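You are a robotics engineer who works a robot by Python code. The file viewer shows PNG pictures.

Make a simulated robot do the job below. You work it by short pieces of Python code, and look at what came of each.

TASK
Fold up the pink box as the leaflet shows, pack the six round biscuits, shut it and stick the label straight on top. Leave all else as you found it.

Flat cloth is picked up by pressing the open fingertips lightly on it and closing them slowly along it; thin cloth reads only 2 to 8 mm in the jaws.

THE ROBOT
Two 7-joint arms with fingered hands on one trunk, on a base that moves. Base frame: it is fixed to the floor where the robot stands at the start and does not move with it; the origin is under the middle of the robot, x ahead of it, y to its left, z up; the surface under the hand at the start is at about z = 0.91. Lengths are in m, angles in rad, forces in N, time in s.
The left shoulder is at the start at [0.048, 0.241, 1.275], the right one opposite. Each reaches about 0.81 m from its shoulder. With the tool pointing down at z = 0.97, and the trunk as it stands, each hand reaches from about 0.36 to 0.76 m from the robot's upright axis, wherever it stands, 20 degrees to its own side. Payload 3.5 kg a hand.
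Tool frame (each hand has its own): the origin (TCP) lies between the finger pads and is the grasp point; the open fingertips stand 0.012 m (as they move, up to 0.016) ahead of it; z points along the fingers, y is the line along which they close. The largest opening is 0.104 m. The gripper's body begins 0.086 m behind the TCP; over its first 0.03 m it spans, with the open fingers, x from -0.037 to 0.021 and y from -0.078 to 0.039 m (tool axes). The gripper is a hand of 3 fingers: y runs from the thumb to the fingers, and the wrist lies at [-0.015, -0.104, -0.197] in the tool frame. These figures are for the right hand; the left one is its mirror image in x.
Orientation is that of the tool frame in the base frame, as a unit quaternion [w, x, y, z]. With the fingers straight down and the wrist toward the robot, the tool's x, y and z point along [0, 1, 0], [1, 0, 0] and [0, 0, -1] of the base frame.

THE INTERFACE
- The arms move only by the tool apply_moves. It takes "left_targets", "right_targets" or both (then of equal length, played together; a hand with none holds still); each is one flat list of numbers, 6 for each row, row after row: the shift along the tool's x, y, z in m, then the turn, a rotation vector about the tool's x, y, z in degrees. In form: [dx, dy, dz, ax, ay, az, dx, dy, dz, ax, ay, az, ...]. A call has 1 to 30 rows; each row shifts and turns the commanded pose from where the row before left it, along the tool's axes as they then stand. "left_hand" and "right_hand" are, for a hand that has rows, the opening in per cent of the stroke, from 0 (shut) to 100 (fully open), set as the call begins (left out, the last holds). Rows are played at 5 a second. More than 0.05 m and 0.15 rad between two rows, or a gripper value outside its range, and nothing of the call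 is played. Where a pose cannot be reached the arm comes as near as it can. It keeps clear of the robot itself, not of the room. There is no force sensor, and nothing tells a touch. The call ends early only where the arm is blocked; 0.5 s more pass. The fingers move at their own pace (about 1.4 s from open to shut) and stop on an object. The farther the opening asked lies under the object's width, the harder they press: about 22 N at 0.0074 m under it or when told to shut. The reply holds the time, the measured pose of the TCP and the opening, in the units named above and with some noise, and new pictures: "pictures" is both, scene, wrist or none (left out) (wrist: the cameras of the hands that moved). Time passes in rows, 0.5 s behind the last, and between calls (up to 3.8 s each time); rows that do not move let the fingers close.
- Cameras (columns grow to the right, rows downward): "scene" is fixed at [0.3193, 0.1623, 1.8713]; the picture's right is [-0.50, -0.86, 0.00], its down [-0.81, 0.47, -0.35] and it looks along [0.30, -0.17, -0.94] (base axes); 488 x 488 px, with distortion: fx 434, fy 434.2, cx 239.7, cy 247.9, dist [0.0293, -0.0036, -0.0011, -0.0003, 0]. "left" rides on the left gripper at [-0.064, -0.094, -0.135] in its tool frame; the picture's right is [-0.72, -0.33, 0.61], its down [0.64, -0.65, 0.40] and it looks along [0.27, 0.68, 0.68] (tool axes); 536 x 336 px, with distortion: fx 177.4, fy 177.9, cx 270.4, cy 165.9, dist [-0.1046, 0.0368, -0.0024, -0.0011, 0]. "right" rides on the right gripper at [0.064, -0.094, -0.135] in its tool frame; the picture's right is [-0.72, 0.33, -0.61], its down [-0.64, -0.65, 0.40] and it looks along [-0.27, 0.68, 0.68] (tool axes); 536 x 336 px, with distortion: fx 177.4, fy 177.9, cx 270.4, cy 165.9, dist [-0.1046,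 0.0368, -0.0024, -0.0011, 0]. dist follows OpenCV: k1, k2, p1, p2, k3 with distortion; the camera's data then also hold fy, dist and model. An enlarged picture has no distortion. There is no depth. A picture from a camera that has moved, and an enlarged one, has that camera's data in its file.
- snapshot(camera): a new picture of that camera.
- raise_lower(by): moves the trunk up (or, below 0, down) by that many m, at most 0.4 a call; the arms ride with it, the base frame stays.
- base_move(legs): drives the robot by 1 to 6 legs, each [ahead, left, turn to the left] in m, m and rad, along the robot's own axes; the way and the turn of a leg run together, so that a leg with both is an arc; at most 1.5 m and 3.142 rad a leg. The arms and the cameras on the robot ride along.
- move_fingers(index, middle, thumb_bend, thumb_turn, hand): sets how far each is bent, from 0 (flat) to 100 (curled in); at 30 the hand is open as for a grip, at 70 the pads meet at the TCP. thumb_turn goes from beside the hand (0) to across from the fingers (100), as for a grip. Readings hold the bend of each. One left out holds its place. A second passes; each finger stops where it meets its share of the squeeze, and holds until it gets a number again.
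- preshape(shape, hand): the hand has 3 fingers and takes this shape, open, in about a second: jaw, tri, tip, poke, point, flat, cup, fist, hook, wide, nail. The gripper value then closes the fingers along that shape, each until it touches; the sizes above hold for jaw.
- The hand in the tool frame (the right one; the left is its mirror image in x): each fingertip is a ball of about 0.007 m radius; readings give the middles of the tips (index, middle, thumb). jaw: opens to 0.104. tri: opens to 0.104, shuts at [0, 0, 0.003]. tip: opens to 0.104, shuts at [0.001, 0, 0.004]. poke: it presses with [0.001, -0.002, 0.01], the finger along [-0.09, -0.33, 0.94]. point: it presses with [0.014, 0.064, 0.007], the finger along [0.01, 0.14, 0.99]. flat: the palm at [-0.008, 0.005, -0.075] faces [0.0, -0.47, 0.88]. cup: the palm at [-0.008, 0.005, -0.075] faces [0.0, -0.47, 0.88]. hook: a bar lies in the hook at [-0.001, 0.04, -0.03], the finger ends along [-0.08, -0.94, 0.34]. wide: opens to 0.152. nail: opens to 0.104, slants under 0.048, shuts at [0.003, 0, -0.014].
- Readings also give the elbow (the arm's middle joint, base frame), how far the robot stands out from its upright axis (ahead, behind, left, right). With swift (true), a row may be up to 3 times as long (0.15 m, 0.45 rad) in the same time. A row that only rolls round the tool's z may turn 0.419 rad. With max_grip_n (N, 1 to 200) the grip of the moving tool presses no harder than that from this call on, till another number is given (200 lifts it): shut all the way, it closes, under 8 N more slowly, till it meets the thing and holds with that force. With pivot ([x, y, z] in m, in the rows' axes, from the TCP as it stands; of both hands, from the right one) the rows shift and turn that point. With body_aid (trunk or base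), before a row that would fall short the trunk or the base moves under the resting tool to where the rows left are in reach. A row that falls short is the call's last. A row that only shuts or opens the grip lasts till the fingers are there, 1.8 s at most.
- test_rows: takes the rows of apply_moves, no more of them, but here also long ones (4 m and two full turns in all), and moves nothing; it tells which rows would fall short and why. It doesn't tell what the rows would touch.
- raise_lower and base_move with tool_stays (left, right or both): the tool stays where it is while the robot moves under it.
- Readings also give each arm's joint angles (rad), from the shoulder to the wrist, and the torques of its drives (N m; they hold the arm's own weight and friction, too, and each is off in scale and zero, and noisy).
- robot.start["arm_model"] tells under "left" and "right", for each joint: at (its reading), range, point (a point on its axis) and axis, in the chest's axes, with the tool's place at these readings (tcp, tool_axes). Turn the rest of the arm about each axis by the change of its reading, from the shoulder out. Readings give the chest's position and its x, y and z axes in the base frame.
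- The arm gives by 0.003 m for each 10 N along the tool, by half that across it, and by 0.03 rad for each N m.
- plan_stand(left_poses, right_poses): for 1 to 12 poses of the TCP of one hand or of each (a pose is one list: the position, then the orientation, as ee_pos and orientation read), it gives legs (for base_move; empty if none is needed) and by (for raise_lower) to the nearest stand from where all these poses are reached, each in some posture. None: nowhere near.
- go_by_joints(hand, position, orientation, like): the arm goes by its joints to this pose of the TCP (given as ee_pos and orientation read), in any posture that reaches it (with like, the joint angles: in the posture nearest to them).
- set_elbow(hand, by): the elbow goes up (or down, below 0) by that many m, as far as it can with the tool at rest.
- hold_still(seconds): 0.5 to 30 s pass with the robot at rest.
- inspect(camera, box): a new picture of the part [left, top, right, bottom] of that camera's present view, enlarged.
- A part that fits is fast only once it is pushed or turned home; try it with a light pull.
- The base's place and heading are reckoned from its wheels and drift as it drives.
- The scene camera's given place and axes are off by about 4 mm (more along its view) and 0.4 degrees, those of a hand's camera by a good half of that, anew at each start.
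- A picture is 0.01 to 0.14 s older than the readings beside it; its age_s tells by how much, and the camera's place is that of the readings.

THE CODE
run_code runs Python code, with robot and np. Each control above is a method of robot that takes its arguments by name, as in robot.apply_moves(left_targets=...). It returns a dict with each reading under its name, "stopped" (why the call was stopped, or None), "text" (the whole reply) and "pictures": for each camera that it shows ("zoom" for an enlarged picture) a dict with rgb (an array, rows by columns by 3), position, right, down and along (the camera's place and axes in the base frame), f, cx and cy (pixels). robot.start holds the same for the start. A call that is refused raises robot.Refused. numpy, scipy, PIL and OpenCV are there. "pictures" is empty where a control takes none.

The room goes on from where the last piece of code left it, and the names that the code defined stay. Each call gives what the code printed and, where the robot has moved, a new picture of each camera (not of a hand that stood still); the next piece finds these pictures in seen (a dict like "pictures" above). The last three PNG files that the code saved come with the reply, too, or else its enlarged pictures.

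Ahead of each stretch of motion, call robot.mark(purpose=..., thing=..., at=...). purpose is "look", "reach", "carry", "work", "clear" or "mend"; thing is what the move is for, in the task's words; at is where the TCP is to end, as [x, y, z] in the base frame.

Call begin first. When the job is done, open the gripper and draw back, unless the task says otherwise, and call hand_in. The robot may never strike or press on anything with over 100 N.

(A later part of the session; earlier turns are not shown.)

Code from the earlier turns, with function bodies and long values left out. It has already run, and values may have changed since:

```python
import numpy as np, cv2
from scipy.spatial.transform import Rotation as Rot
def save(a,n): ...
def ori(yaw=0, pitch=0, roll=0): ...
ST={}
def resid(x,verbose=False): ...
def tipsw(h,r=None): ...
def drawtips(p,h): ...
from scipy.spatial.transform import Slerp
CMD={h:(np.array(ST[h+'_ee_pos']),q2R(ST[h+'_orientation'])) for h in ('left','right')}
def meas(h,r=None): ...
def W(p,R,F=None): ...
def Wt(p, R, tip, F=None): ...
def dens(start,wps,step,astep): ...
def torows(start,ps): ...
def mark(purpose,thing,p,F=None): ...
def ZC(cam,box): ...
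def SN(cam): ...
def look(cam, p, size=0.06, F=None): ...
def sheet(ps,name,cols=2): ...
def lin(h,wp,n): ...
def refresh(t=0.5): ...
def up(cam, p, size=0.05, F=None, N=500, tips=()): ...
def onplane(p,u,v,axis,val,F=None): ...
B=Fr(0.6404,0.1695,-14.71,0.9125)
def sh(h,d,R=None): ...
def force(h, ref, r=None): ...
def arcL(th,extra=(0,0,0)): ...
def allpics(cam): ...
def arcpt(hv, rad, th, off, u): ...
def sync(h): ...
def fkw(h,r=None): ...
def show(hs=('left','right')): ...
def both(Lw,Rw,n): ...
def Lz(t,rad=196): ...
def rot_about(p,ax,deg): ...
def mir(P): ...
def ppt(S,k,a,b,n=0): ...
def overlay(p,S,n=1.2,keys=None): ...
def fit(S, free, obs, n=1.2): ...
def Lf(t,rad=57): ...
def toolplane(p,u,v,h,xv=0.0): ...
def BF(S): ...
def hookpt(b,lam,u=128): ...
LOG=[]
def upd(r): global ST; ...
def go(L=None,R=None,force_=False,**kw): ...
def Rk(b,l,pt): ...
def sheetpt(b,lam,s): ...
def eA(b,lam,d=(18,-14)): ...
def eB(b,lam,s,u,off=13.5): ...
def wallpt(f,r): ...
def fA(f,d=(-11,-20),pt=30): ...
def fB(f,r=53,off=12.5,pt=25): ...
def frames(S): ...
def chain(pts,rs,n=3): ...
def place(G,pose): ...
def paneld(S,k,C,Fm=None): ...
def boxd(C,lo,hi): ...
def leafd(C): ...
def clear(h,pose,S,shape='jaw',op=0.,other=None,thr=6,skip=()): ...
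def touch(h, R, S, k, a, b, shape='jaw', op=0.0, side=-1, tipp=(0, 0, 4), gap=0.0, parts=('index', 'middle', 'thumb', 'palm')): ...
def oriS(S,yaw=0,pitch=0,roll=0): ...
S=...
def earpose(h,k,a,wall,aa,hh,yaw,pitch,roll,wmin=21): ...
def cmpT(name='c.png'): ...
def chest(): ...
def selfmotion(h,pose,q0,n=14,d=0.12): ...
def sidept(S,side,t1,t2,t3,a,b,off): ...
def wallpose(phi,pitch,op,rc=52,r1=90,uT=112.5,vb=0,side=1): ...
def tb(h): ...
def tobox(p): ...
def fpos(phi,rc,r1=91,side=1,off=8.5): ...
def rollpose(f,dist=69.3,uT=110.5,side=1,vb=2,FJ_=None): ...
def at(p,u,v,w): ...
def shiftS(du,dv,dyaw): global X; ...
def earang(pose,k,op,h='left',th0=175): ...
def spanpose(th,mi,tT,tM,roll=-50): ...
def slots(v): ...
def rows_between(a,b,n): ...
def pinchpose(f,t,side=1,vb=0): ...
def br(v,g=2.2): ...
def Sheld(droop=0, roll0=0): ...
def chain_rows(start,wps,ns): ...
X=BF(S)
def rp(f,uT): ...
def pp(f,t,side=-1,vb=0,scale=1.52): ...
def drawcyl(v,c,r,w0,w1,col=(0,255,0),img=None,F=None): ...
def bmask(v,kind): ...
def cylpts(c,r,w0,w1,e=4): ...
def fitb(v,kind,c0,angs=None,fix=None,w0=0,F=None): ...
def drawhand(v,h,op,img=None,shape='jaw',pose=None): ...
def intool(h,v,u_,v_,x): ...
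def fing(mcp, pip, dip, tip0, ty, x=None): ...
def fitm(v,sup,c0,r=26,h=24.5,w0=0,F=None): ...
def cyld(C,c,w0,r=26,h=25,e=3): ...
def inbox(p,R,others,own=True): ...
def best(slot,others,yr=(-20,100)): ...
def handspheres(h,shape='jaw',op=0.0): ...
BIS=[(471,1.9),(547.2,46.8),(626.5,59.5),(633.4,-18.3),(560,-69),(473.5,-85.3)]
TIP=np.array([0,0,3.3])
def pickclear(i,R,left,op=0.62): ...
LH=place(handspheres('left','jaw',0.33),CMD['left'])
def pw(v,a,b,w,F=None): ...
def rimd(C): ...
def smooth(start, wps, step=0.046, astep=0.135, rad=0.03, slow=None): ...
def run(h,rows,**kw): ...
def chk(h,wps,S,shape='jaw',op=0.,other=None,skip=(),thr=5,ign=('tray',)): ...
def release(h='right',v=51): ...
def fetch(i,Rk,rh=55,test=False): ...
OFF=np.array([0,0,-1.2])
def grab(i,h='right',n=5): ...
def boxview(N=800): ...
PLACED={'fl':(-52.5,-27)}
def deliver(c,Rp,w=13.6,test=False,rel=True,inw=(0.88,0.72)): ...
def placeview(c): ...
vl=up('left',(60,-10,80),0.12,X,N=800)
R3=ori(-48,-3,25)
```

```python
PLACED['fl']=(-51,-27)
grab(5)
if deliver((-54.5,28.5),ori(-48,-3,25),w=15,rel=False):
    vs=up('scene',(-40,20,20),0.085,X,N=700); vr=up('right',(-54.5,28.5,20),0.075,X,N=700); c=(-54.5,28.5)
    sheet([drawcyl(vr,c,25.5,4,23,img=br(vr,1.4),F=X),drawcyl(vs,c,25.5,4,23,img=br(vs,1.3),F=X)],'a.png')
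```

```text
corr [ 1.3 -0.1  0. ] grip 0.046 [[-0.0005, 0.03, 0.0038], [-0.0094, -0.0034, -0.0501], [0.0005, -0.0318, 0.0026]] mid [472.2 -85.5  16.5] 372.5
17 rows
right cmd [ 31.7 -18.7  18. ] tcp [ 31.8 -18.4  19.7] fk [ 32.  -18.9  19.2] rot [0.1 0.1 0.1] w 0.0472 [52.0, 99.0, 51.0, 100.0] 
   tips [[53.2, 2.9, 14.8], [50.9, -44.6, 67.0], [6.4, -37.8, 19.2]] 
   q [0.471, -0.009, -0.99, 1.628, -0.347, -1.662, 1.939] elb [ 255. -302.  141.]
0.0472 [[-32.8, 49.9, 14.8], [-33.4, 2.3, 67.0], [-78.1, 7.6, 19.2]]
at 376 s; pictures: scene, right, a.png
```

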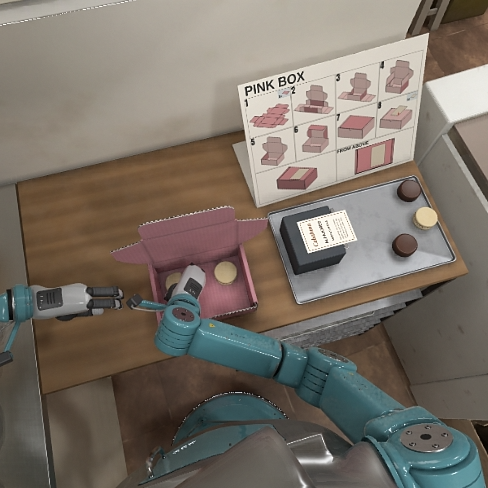

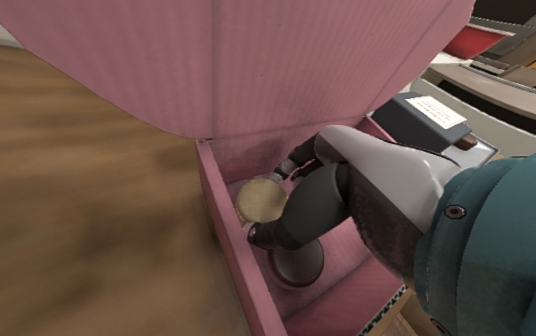

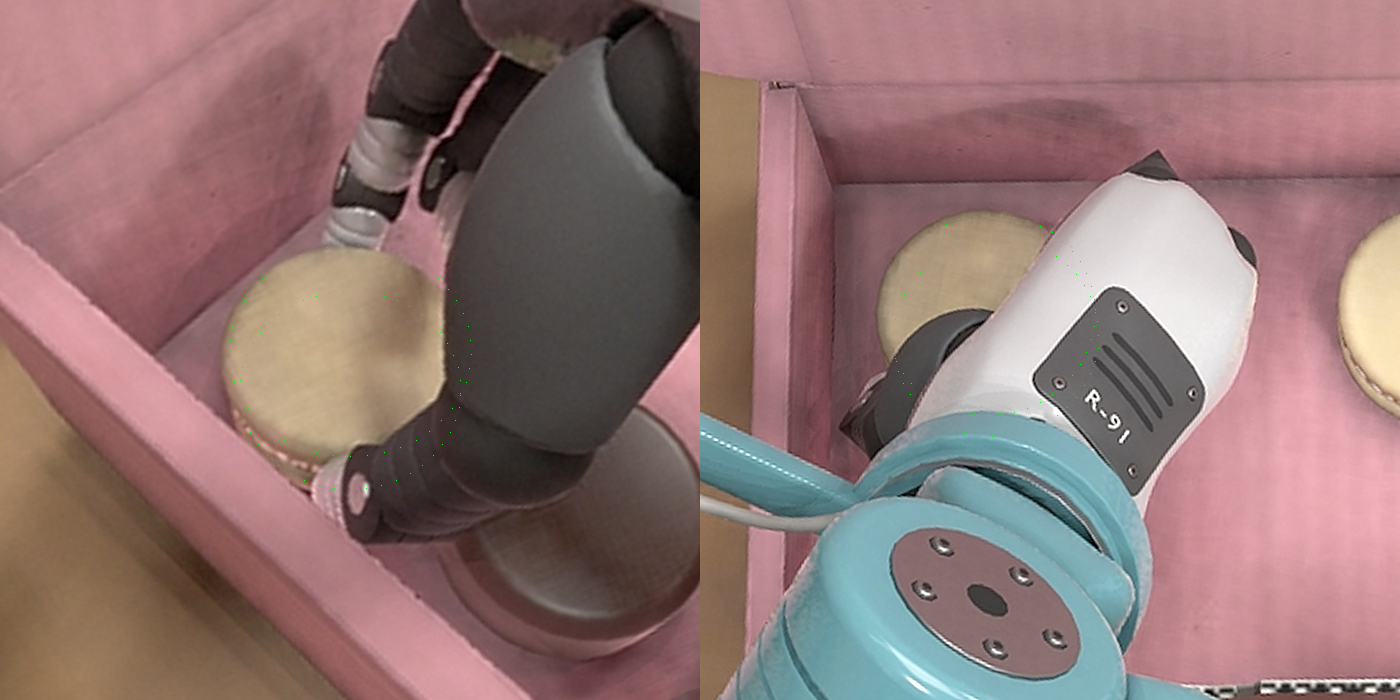

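```python
release(v=55); PLACED['bl']=(-55.5,30)
R4=ori(-38,6,-14)
print(pickclear(4,R4,[2,3,4],op=0.55))
if fetch(4,R4,rh=None):
    vr=up('right',(*BIS[4],18),0.06,N=800)
    sheet([boxview(),drawcyl(vr,BIS[4],26,3,22,img=br(vr,1.3))],'a.png')
```

```text
open 0.0568 [[-0.0003, 0.0347, 0.004], [-0.0086, -0.0038, -0.048], [0.0003, -0.037, 0.0024]] 378.0
{'rim': 22, 'b3': 22}
17 rows
right cmd [559.2 -68.8  17. ] tcp [558.7 -68.4  20. ] fk [558.3 -69.4  20.3] rot [ 0.  -0.1 -0.1] w 0.0568 [48.0, 93.0, 48.0, 100.0] 
   tips [[581.2, -41.7, 19.9], [551.2, -73.5, 67.6], [536.4, -97.3, 13.7]] 
   q [-0.005, 0.609, 0.103, 1.834, -0.031, -1.351, 0.658] elb [ 454. -424.  166.]
at 382 s; pictures: scene, right, a.png
```

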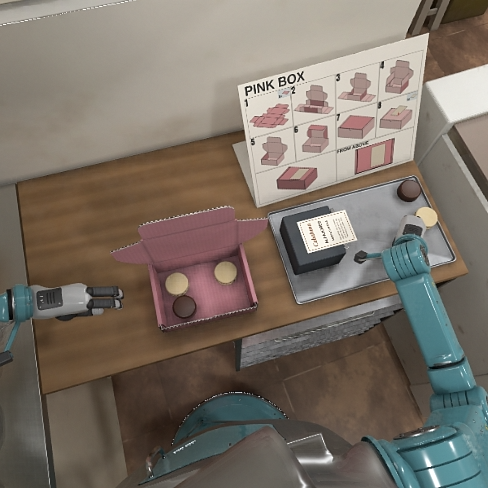

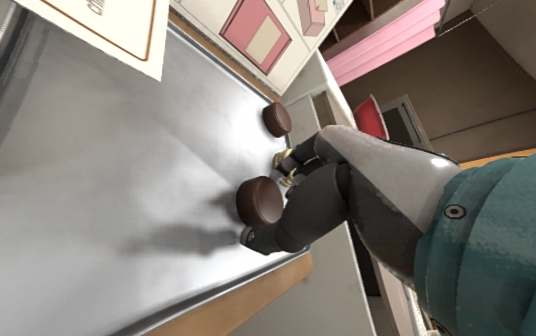

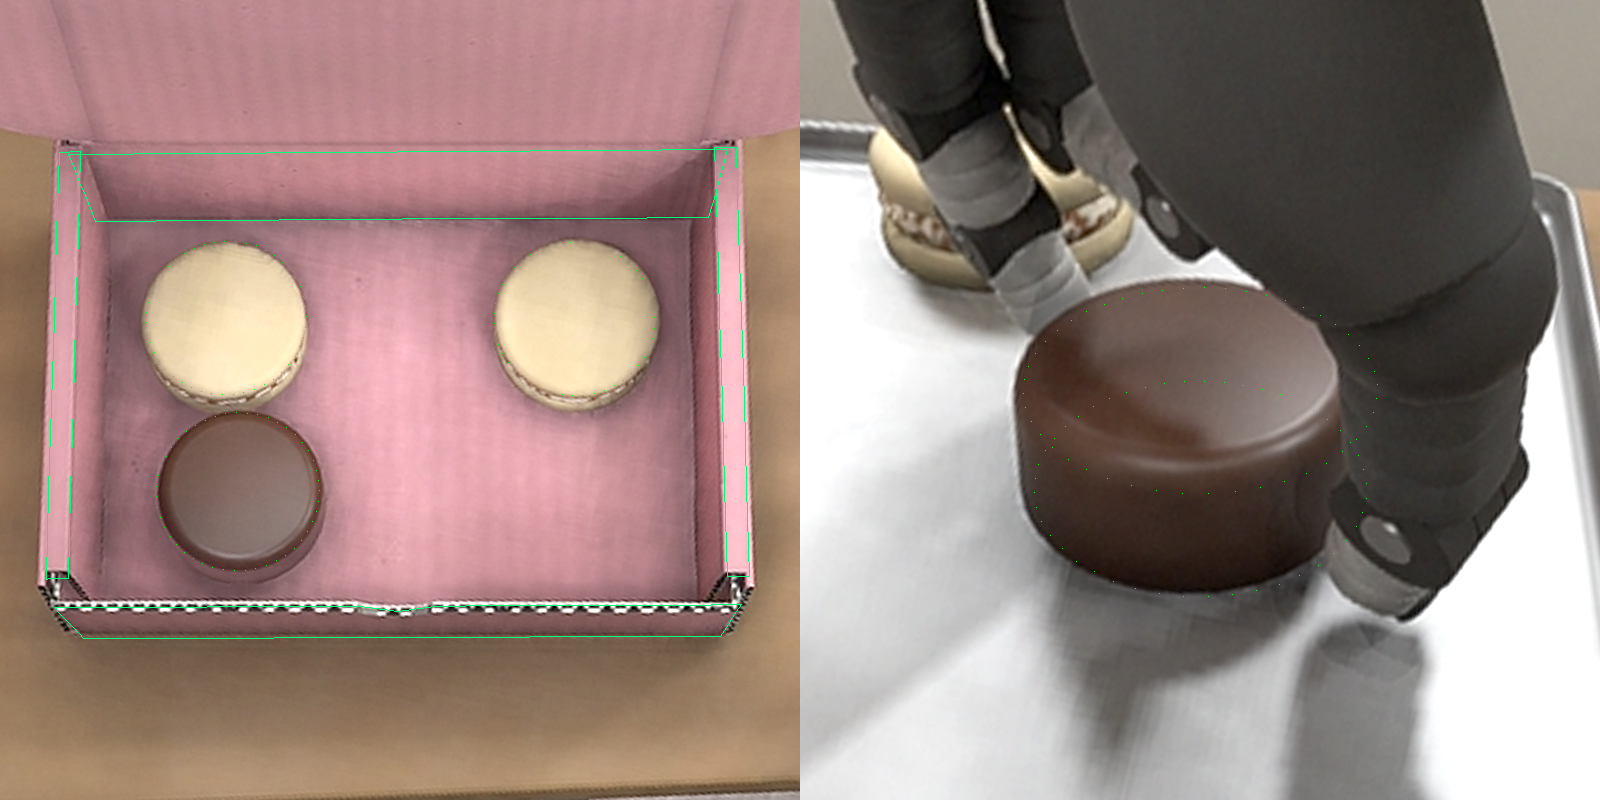

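```python
def grab(i,h='right',n=5,w=15.3):
    t=B.b(tipsw(h))*1000; m=(t[0]+t[2])/2; d=np.r_[np.array(BIS[i])-m[:2],min(0,w-m[2])]
    rows=[sh(h,d)]*2 if np.linalg.norm(d)>1.5 else [CMD[h]]
    r=upd(robot.apply_moves(**{h+'_targets':torows(CMD[h],rows),h+'_hand':0.0},max_grip_n=n)); CMD[h]=rows[-1]
    t=B.b(tipsw(h))*1000; print('corr',np.round(d,1),'grip',r[h+'_grip_width'],r[h+'_fingertips'],'mid',np.round((t[0]+t[2])/2,1),r['clock'])
print({k:round(float(v),1) for k,v in inbox(np.array([56.5,-25,15.5])-ori(-45,6,-14)@TIP,ori(-45,6,-14),list(PLACED.values())).items()})
grab(4)
if deliver((56.5,-25),ori(-45,6,-14),w=14,rel=False): placeview((56.5,-25))
```

```text
{'l': 35.0, 'r': 4.9, 'f': 6.7, 'b': 44.8, 'lid': 41.8, 'b0': 41.7, 'b1': 4.9, 'b2': 76.1, 'own': 13.7}
corr [ 1.2  0.5 -1.5] grip 0.0472 [[-0.0005, 0.03, 0.0039], [-0.0091, -0.0035, -0.0475], [0.0, -0.033, 0.0031]] mid [560.  -69.4  15.2] 382.8
16 rows
right cmd [139.  -74.7  17.2] tcp [138.2 -76.2  17.5] fk [138.  -75.1  18.1] rot [ 0.1  0.1 -0. ] w 0.0443 [53.0, 100.0, 52.0, 100.0] 
   tips [[160.6, -56.3, 17.7], [128.4, -78.6, 75.1], [116.1, -97.1, 11.2]] 
   q [1.464, 0.016, -2.121, 1.588, 1.105, -1.77, 2.464] elb [ 264. -143.  348.]
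0.0443 [[76.6, -5.6, 17.7], [45.2, -28.9, 75.1], [33.6, -47.9, 11.2]]
at 389 s; pictures: scene, right, a.png
```

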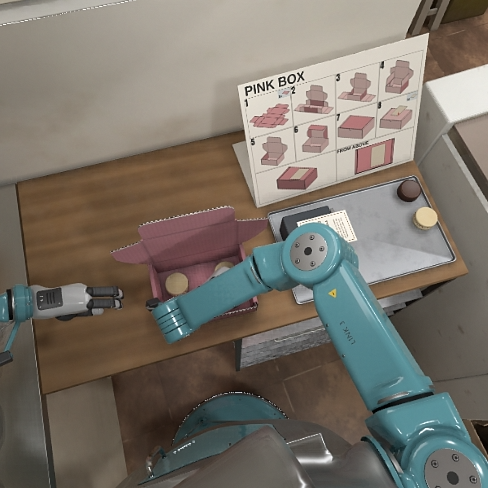

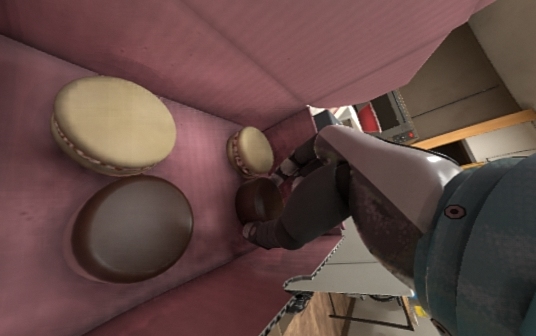

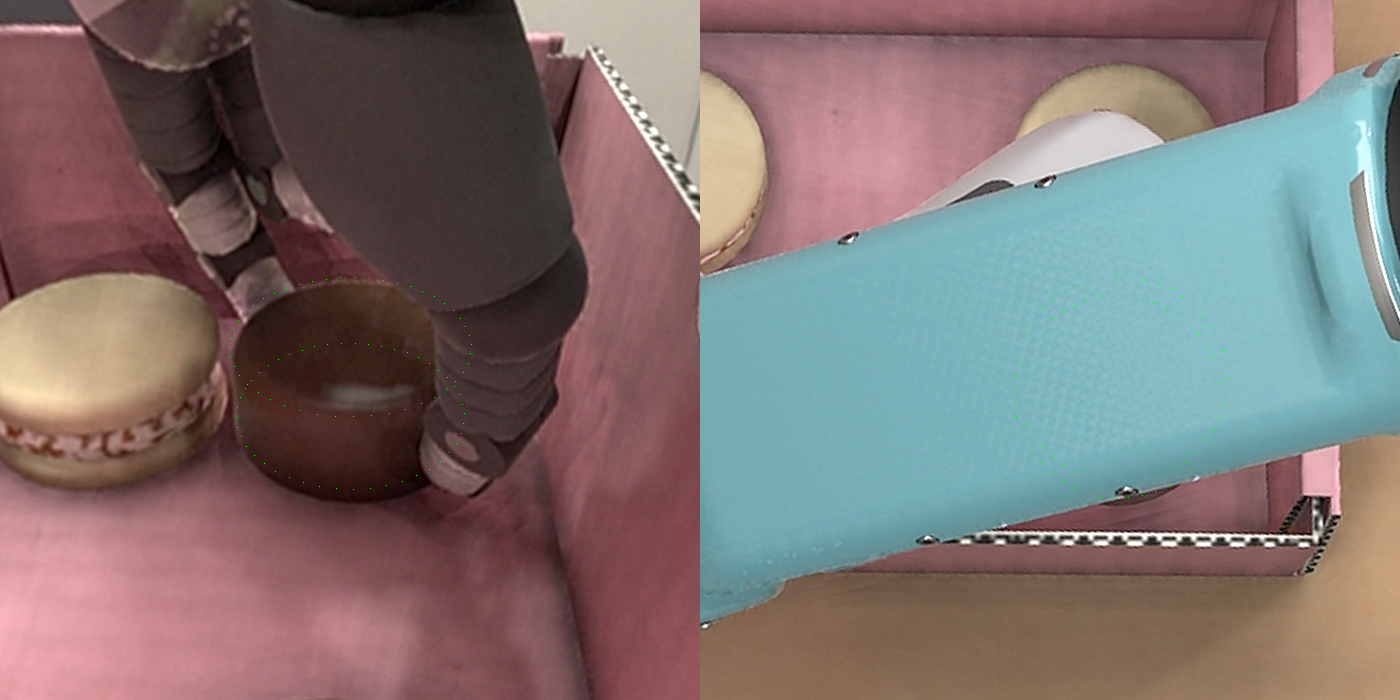

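```python
release(v=55); PLACED['fr']=(55,-27)
R5=ori(40,4,-15)
print(pickclear(2,R5,[2,3],op=0.55))
if fetch(2,R5,rh=None):
    vr=up('right',(*BIS[2],18),0.06,N=800)
    sheet([boxview(),drawcyl(vr,BIS[2],26,3,22,img=br(vr,1.3))],'a.png')
```

```text
open 0.0577 [[-0.0002, 0.0346, 0.004], [-0.0095, -0.0042, -0.0474], [-0.0005, -0.0372, 0.0028]] 390.1
{'rim': 4, 'b3': 11}
19 rows
NOT RUN: 19 rows: right hand would fall short: row 19 (row 19: the arm is stretched; short by 0.008 m and 0.0 rad; the last pose is in reach with the trunk moved by -0.15 m; with body_aid the robot looks for a place from which the rows are in reach)
right fingertips at the last pose, as now bent (base frame): [[0.571, -0.437, 0.93], [0.53, -0.45, 0.98], [0.506, -0.467, 0.926]]

Traceback (most recent call last):
  File "code206", line 4, in <module>
    if fetch(2,R5,rh=None):
       ~~~~~^^^^^^^^^^^^^^
  File "code198", line 9, in fetch
    mark('reach','biscuit',(*c,18)); run('right',rows,rh=rh); return True
                                     ~~~^^^^^^^^^^^^^^^^^^^^
  File "code193", line 24, in run
    def run(h,rows,**kw): return go(**{'L' if h=='left' else 'R':rows},step=0.05,astep=0.15,**kw)
                                 ~~^^^^^^^^^^^^^^^^^^^^^^^^^^^^^^^^^^^^^^^^^^^^^^^^^^^^^^^^^^^^^^
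  File "code55", line 10, in go
    print('NOT RUN:',buf.getvalue()); raise RuntimeError('out of reach')
                                      ^^^^^^^^^^^^^^^^^^^^^^^^^^^^^^^^^^
RuntimeError: out of reach
at 390 s; pictures: scene, right
```

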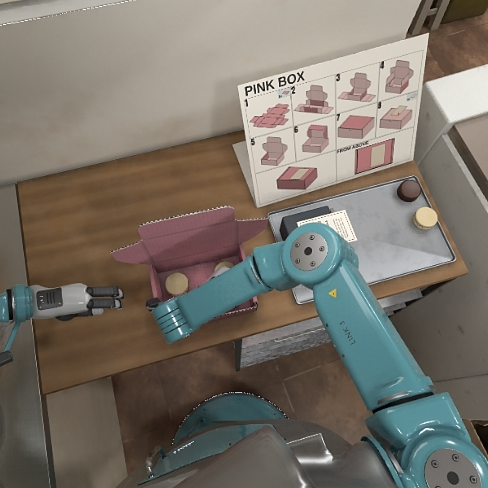

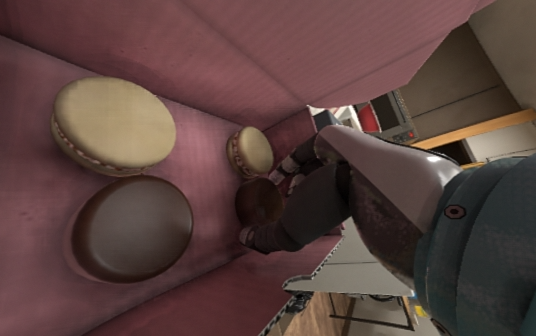

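```python
print([ (l['clock'],l['chest position']) for l in LOG[-12::3]], ST['chest position'], ST['chest axes'])
am=robot.start['arm_model']['right']; print([j['range'] for j in am['joints']] if 'joints' in am else am)
def fetchrows(i,Rk):
    p0,R0=CMD['right']; pb=X.b(p0)*1000; Rb=X.R.T@R0; c=np.array(BIS[i],float)
    mid=Slerp([0,1],Rot.from_matrix([B.R.T@R0,Rk])); ex=pb[:2]*np.array([0.85,0.6])+[0,-6]
    wps=[W((pb[0],pb[1],pb[2]+20),Rb,X),W((*ex,108),Rb,X),W((270,-82,124),mid(0.4).as_matrix()),W((c[0]-22,c[1]-6,108),mid(0.93).as_matrix()),Wt((*c,65),Rk,TIP),Wt(np.array([*c,15])+OFF,Rk,TIP)]
    return smooth(CMD['right'],wps,slow=(0.012,0.012),rad=0.03)
for o in [(40,5,-20),(35,5,-17),(30,5,-17),(20,5,-17),(-40,5,-17)]:
    t=robot.test_rows(right_targets=torows(CMD['right'],fetchrows(2,ori(*o)))); print(o,pickclear(2,ori(*o),[2,3],op=0.55),t['text'].split('\n')[0][:200])
```

```text
[(360.6, [0.1889, 0.2467, 1.3255]), (367.0, [0.189, 0.2466, 1.3255]), (376.4, [0.1886, 0.2467, 1.3262]), (382.8, [0.1889, 0.2467, 1.3262])] [0.1897, 0.2476, 1.3255] [[0.9643, -0.2596, -0.0519], [0.26, 0.9656, 0.0], [0.0502, -0.0135, 0.9986]]
{'at': [0.65642, 0.18413, -0.61628, 2.10155, 0.11868, -1.93732, 0.67352], 'range': [[-1.15192, 2.96706], [-0.40143, 2.56563], [-2.56563, 2.56563], [0.03491, 2.51327], [-2.86234, 2.86234], [-2.00713, 2.00713], [-3.00197, 3.00197]], 'point': [[0.02, -0.1735, 0.0], [0.02, -0.2405, 0.0], [0.0743, -0.2571, -0.0705], [0.2214, -0.2794, -0.223], [0.2742, -0.2238, -0.1693], [0.3328, -0.1134, -0.0271], [0.3692, -0.1134, -0.0683]], 'axis': [[0.0, -1.0, 0.0], [-0.7921, 0.0, -0.6103], [0.6, -0.1831, -0.7787], [0.3667, -0.8022, 0.4712], [0.3095, 0.5828, 0.7514], [0.4681, -0.7812, 0.4131], [0.6619, 0.0001, -0.7496]], 'slides': [False, False, False, False, False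, False, False], 'tcp': [0.4522, -0.0983, -0.2156], 'tool_axes': [[-0.0006, 1.0, -0.0003], [0.997, 0.0006, 0.0775], [0.0775, -0.0003, -0.997]]}
(40, 5, -20) {'rim': 4, 'b3': 9} every row is in reach
(35, 5, -17) {'rim': 4, 'b3': 8} every row is in reach
(30, 5, -17) {'rim': 2, 'b3': 6} every row is in reach
(20, 5, -17) {'rim': 1, 'b3': 3} every row is in reach
(-40, 5, -17) {'rim': 5} every row is in reach
at 390 s; pictures: scene
```

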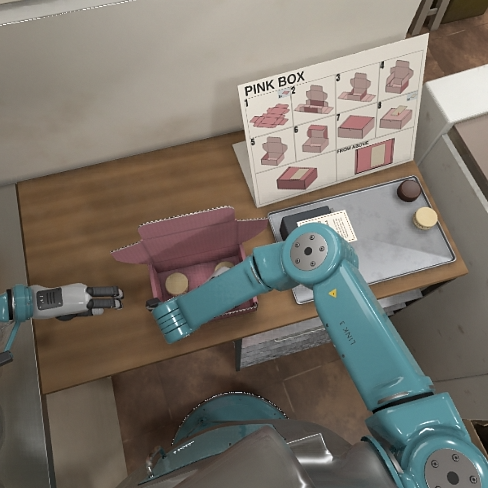

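```python
R5=ori(36,5,-19)
if fetch(2,R5,rh=None):
    vr=up('right',(*BIS[2],18),0.06,N=800)
    sheet([boxview(),drawcyl(vr,BIS[2],26,3,22,img=br(vr,1.3))],'a.png')
```

```text
19 rows
right cmd [625.8  58.6  16.9] tcp [626.4  59.9  17.8] fk [625.5  60.2  19.3] rot [-0.1  0.2  0.1] w 0.0577 [48.0, 93.0, 47.0, 100.0] 
   tips [[607.1, 88.9, 17.1], [625.5, 49.8, 64.6], [649.2, 30.9, 12.0]] 
   q [1.044, 1.016, -1.419, 0.627, 2.543, -0.656, -1.745] elb [ 526. -285.  318.]
at 394 s; pictures: scene, right, a.png
```

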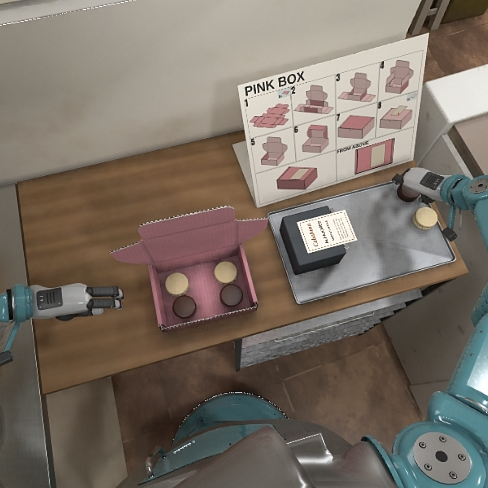

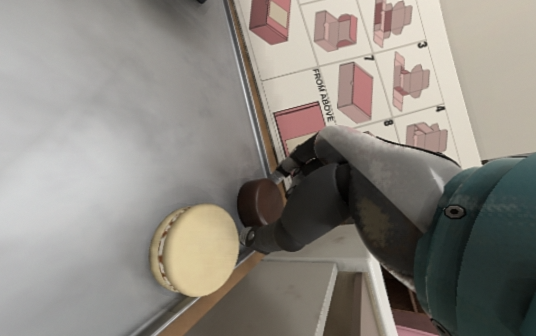

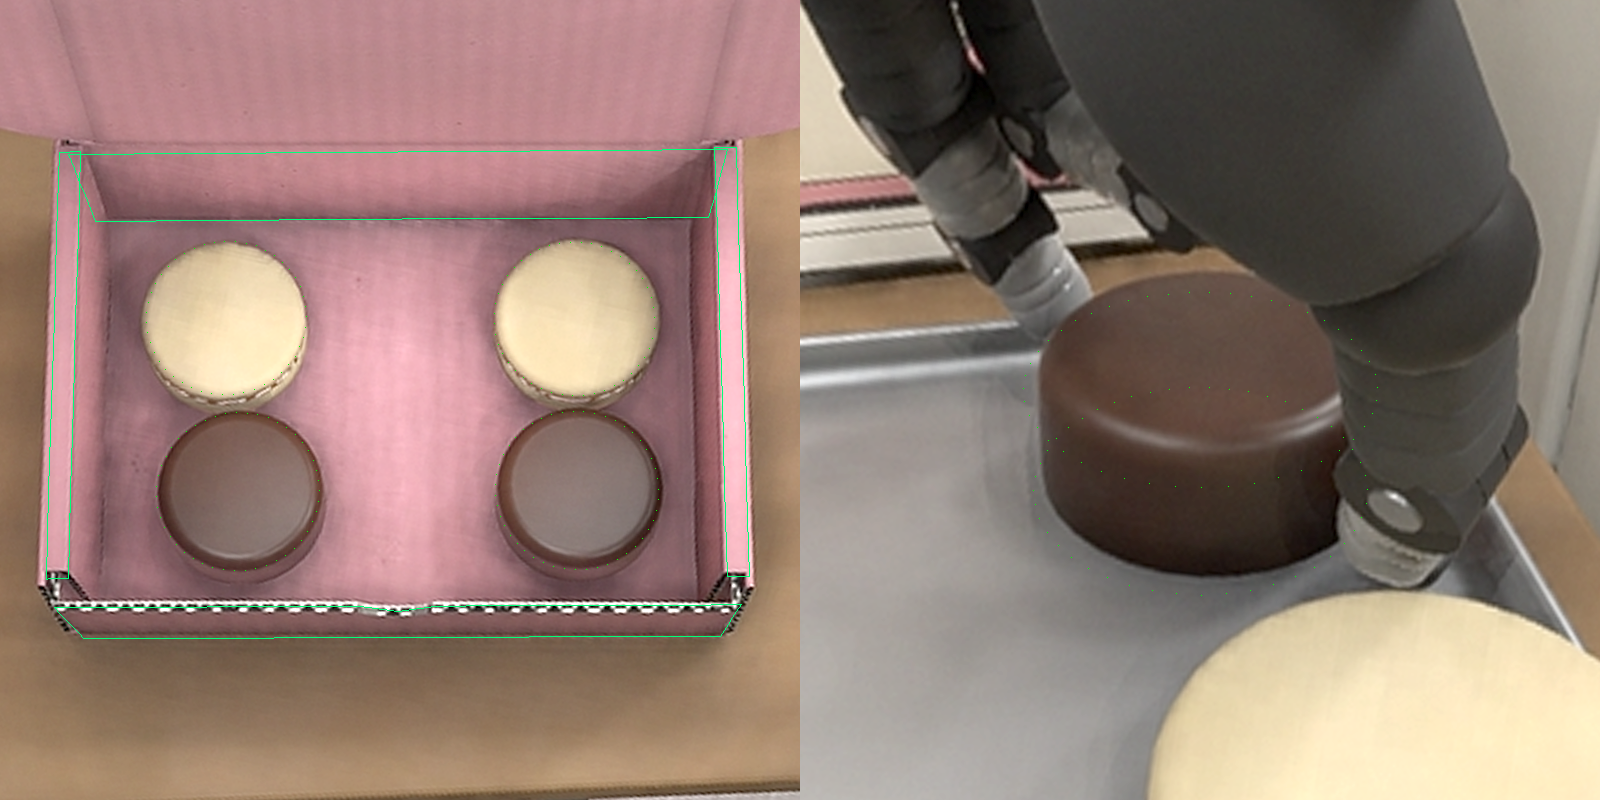

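```python
for w0 in (0,1.5,3): print(w0,fitm(vr,{180:-239,270:-272,90:576},BIS[2],r=25.8,h=25.5,w0=w0))
v3=up('right',(*BIS[3],14),0.05,N=600); vs2=up('scene',(*BIS[2],14),0.05,N=600)
sheet([drawcyl(v3,BIS[3],26,3,22),drawcyl(vs2,BIS[2],26,3,22)],'a.png'); cmpT('b.png')
```

```text
0 (array([628.8,  63.3]), array([-0. ,  1.5,  0.9]))
1.5 (array([628.8,  61.4]), array([-0. ,  4. ,  2.4]))
3 (array([628.8,  59.4]), array([0. , 6.6, 3.9]))
at 394 s; pictures: a.png, b.png
```

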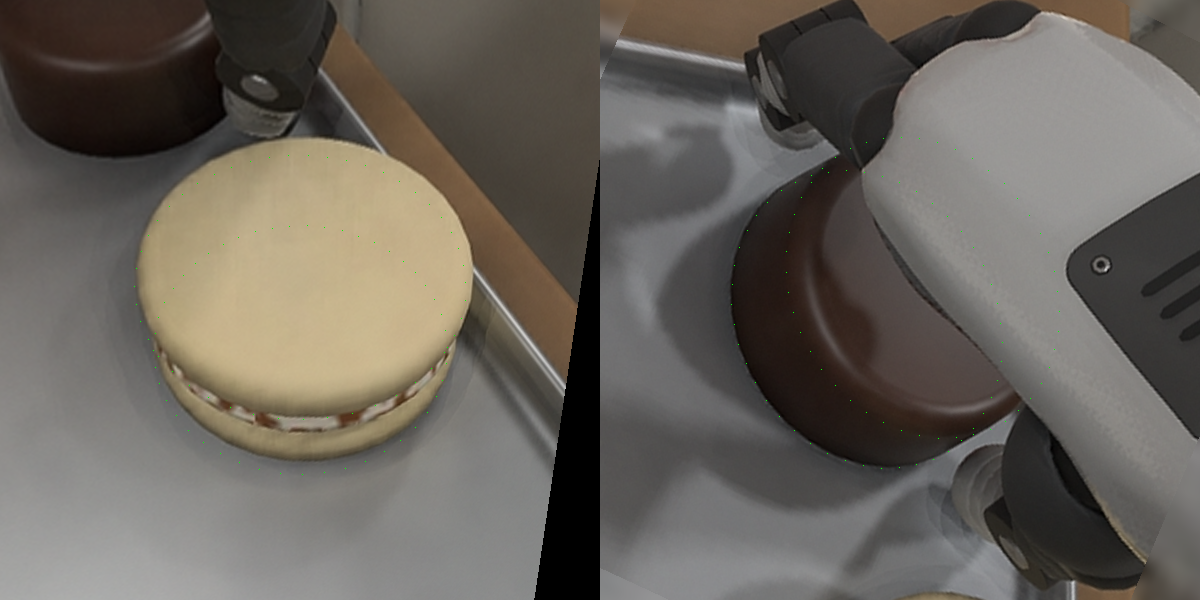

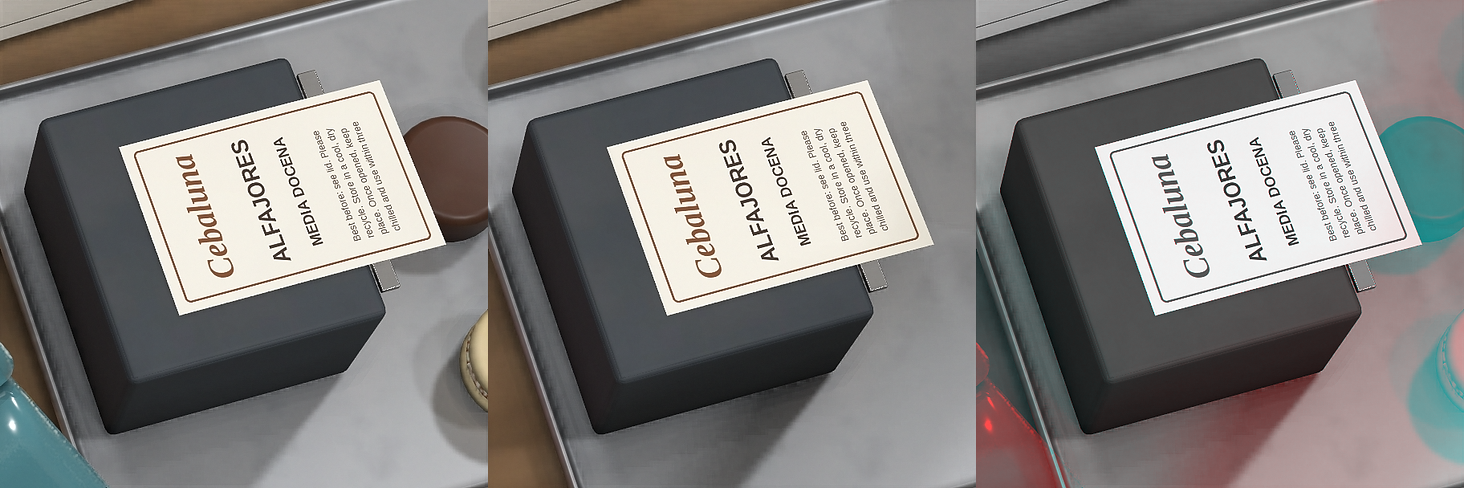

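```python
BIS[2]=(628.6,62.5); PLACED['fr']=(55,-26.5); PLACED['bl']=(-55.3,29.5)
for y in (42,45,48): print(y,{k:round(float(v),1) for k,v in inbox(np.array([0,29,15.5])-ori(y,5,-19)@TIP,ori(y,5,-19),list(PLACED.values())).items()})
grab(2)
p0,R0=CMD['right']; pb=B.b(p0)*1000; Rb=B.R.T@R0; Rp=ori(46,5,-19); c=np.array([0,29.])
wps=[W((pb[0]-3,pb[1]-3,62),Rb),W((pb[0]-35,pb[1]-15,112),Rb),W((290,-85,126),ori(42,5,-19)),Wt((2,16,110),Rp,TIP,X),Wt((0,26,58),Rp,TIP,X),Wt((0,29,44),Rp,TIP,X)]
rows=smooth(CMD['right'],wps,slow=(0.006,0.018),rad=0.025); print(len(rows))
if not chk('right',rows,S,'tip',0.48,thr=2.5,other=LH):
    mark('carry','biscuit',(0,29,17),X); run('right',rows); print(ST['right_grip_width'],tb('right'))
    vs=up('scene',(0,20,30),0.085,X,N=700); vr=up('right',(0,29,35),0.085,X,N=700)
    sheet([drawcyl(vr,c,25.5,34,53,img=br(vr,1.4),F=X),drawcyl(vs,c,25.5,34,53,img=br(vs,1.3),F=X)],'a.png')
```

```text
42 {'l': 43.1, 'r': 61.1, 'f': 34.7, 'b': 4.6, 'lid': 2.2, 'b0': 43.8, 'b1': 9.2, 'b2': 4.9, 'b3': 4.7, 'own': 13.8}
45 {'l': 43.1, 'r': 59.0, 'f': 35.3, 'b': 5.9, 'lid': 3.8, 'b0': 46.1, 'b1': 7.3, 'b2': 3.1, 'b3': 4.0, 'own': 13.8}
48 {'l': 42.5, 'r': 57.0, 'f': 36.1, 'b': 7.2, 'lid': 5.5, 'b0': 46.2, 'b1': 5.5, 'b2': 1.4, 'b3': 3.4, 'own': 13.8}
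corr [0.4 2.6 0. ] grip 0.0458 [[-0.0005, 0.0289, 0.0042], [-0.0094, -0.0036, -0.0488], [-0.0004, -0.0331, 0.0024]] mid [629.8  60.2  16.2] 395.3
17
right cmd [ 84.6 -20.1  47.1] tcp [ 85.1 -21.4  48.4] fk [ 83.7 -20.8  49.6] rot [-0.   0.3  0.1] w 0.0454 [53.0, 100.0, 52.0, 100.0] 
   tips [[65.7, 0.2, 47.5], [83.6, -33.6, 104.4], [106.4, -43.8, 42.4]] 
   q [1.134, 0.508, -1.646, 1.936, 0.288, -1.126, 0.834] elb [ 403. -194.  282.]
0.0454 [[-20.1, 47.6, 47.5], [-1.1, 14.4, 104.4], [22.0, 5.1, 42.4]]
at 399 s; pictures: scene, right, a.png
```

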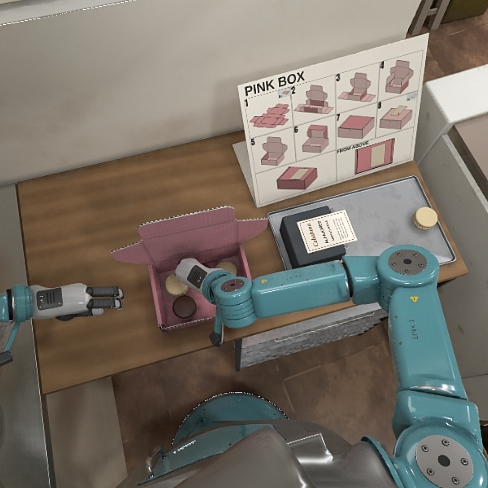

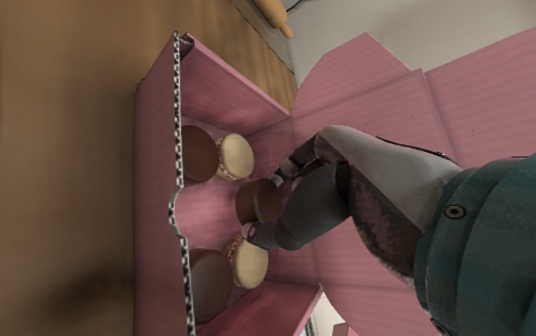

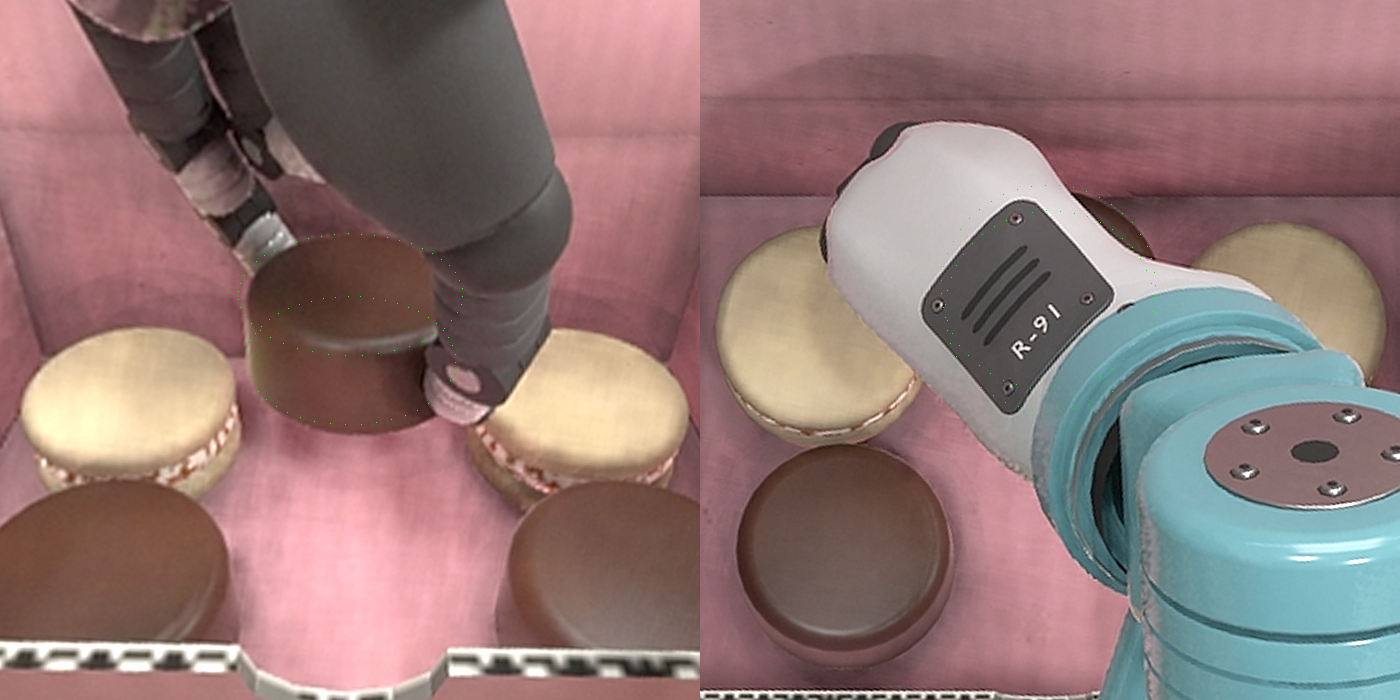

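```python
run('right',smooth(CMD['right'],[Wt((0,30.5,30),Rp,TIP,X),Wt((0,30.5,14.5),Rp,TIP,X)],step=0.014,slow=(0.006,0.007))); print(tb('right'))
release(v=53); PLACED['bm']=(0,29.5); BIS[3]=(634,-17.3)
R6=ori(6,0,10); print(pickclear(3,R6,[3],op=0.55))
if fetch(3,R6,rh=None):
    vr=up('right',(*BIS[3],18),0.06,N=800)
    sheet([boxview(),drawcyl(vr,BIS[3],26,3,22,img=br(vr,1.3))],'a.png')
```

```text
right cmd [ 84.7 -18.6  17.6] tcp [ 85.9 -18.1  17.1] fk [ 84.9 -18.7  18.5] rot [-0.   0.3  0.1] w 0.0449 [53.0, 100.0, 52.0, 100.0] 
   tips [[66.5, 3.5, 16.2], [84.4, -30.3, 73.1], [107.6, -40.4, 10.9]] 
   q [1.075, 0.492, -1.66, 1.857, 0.225, -1.066, 0.845] elb [ 401. -201.  264.]
[[-19.5, 51.0, 16.2], [-0.4, 17.8, 73.1], [23.2, 8.5, 10.9]]
open 0.0553 [[-0.0008, 0.0338, 0.0053], [-0.0093, -0.0031, -0.0482], [0.0002, -0.0363, 0.0033]] 402.1
{'rim': 16}
18 rows
right cmd [634.6 -17.2  17. ] tcp [633.7 -16.4  18.5] fk [633.8 -15.   19.5] rot [ 0.  -0.2  0.2] w 0.0553 [48.0, 93.0, 49.0, 100.0] 
   tips [[629.9, 17.2, 13.1], [649.8, -17.6, 63.8], [636.9, -52.6, 15.3]] 
   q [1.012, 1.18, -1.456, 0.749, 2.491, -0.754, -1.004] elb [ 549. -319.  332.]
at 406 s; pictures: scene, right, a.png
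```

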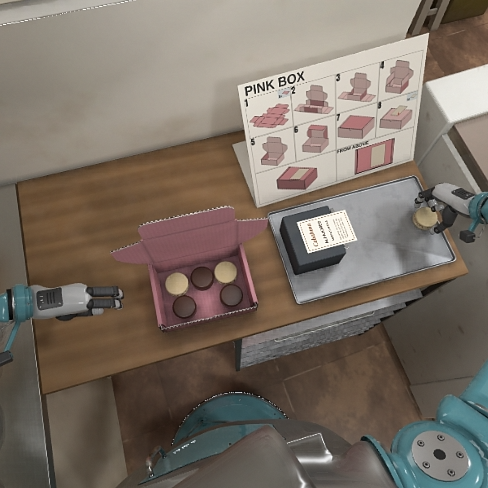

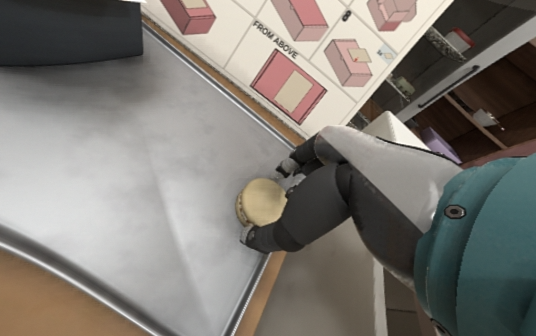

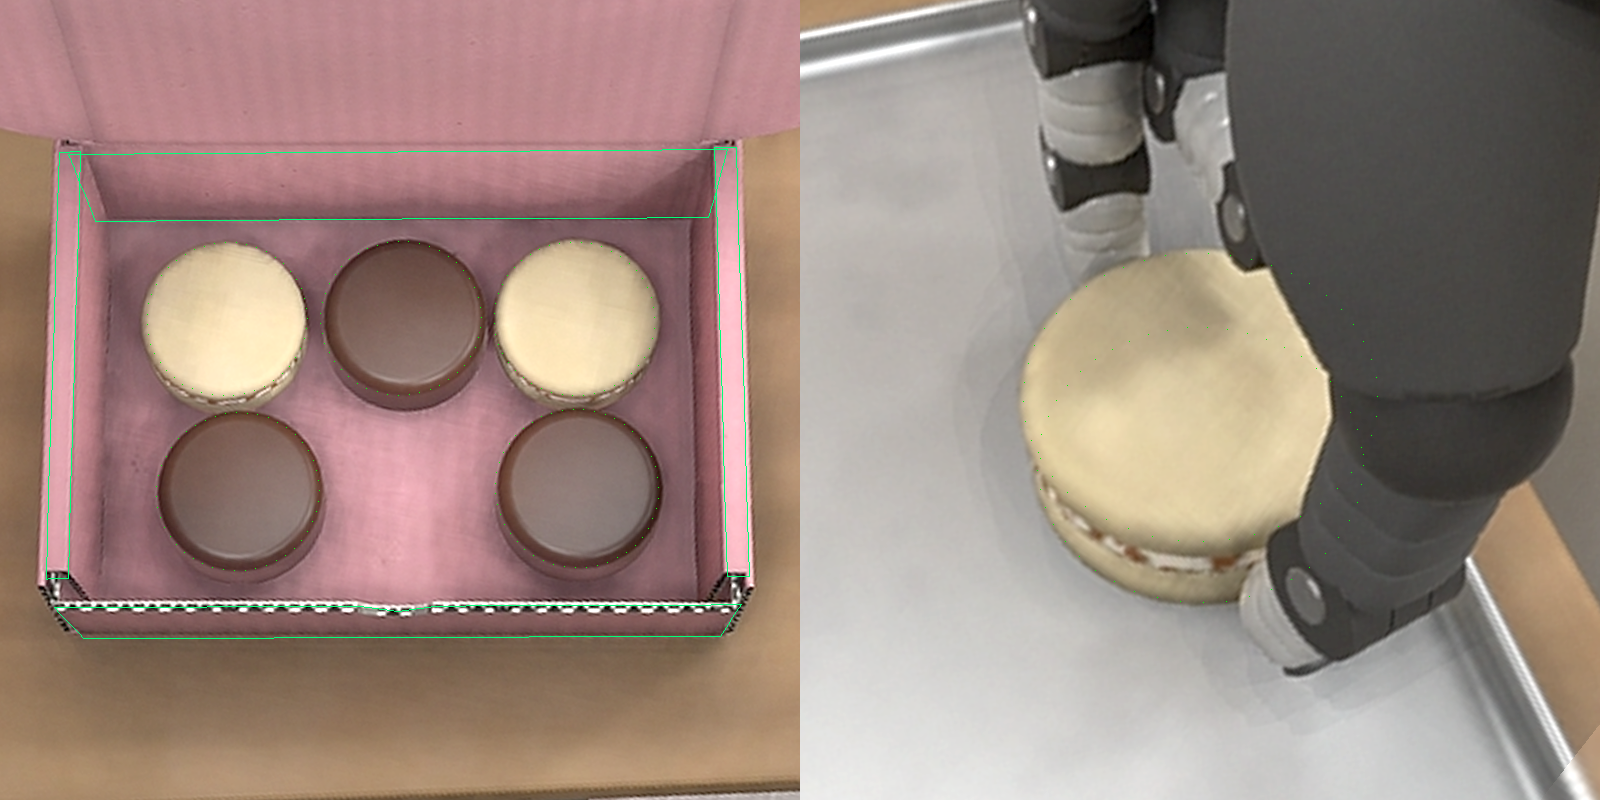

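```python
PLACED['bm']=(1,29.5)
c=np.array([2.5,-26.5])
for y in (40,43,46): print(y,{k:round(float(v),1) for k,v in inbox(np.array([*c,15.5])-ori(y,0,10)@TIP,ori(y,0,10),list(PLACED.values())).items()})
grab(3)
p0,R0=CMD['right']; pb=B.b(p0)*1000; Rb=B.R.T@R0; Rp=ori(43,0,10)
wps=[W((pb[0]-3,pb[1],62),Rb),W((pb[0]-35,pb[1]-10,112),Rb),W((290,-85,126),ori(30,0,10)),Wt((4,-20,110),Rp,TIP,X),Wt((3.5,-24,58),Rp,TIP,X),Wt((3.5,-25,44),Rp,TIP,X)]
rows=smooth(CMD['right'],wps,slow=(0.006,0.018),rad=0.025); print(len(rows))
if not chk('right',rows,S,'tip',0.48,thr=2.5,other=LH):
    mark('carry','biscuit',(*c,17),X); run('right',rows); print(ST['right_grip_width'],tb('right'))
    vs=up('scene',(0,-20,30),0.085,X,N=700); vr=up('right',(*c,35),0.085,X,N=700)
    I=drawcyl(vr,c,25.5,34,53,img=br(vr,1.4),F=X); J=drawcyl(vs,c,25.5,34,53,img=br(vs,1.3),F=X)
    for k in ('fl','fr'): I=drawcyl(vr,PLACED[k],25.5,23,23,img=I,F=X); J=drawcyl(vs,PLACED[k],25.5,23,23,img=J,F=X)
    sheet([I,J],'a.png')
```

```text
40 {'l': 60.8, 'r': 44.7, 'f': 1.4, 'b': 45.7, 'lid': 39.6, 'b0': 9.6, 'b1': 33.3, 'b2': 9.1, 'b3': 7.1, 'b4': 3.0, 'own': 9.6}
43 {'l': 59.0, 'r': 43.9, 'f': 3.1, 'b': 45.9, 'lid': 39.4, 'b0': 7.7, 'b1': 33.5, 'b2': 8.7, 'b3': 5.1, 'b4': 5.0, 'own': 9.6}
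46 {'l': 57.3, 'r': 42.6, 'f': 4.8, 'b': 46.1, 'lid': 39.3, 'b0': 5.8, 'b1': 33.8, 'b2': 8.6, 'b3': 3.1, 'b4': 7.0, 'own': 9.6}
corr [0.6 0.4 0. ] grip 0.0471 [[0.0001, 0.0294, 0.0035], [-0.0096, -0.0032, -0.0521], [0.0, -0.0336, 0.0027]] mid [633.8 -18.9  15.6] 407.3
16
right cmd [ 87.3 -72.8  47.2] tcp [ 85.2 -71.8  47.1] fk [ 86.1 -73.1  47.3] rot [-0.1  0.  -0. ] w 0.0469 [52.0, 99.0, 50.0, 100.0] 
   tips [[65.4, -50.1, 43.6], [100.4, -61.0, 101.2], [105.3, -95.7, 44.1]] 
   q [1.152, 0.677, -1.609, 1.95, 0.785, -0.798, 0.808] elb [ 449. -215.  298.]
0.0469 [[-18.7, -2.6, 43.6], [16.6, -12.3, 101.2], [22.7, -46.9, 44.1]]
at 411 s; pictures: scene, right, a.png
```

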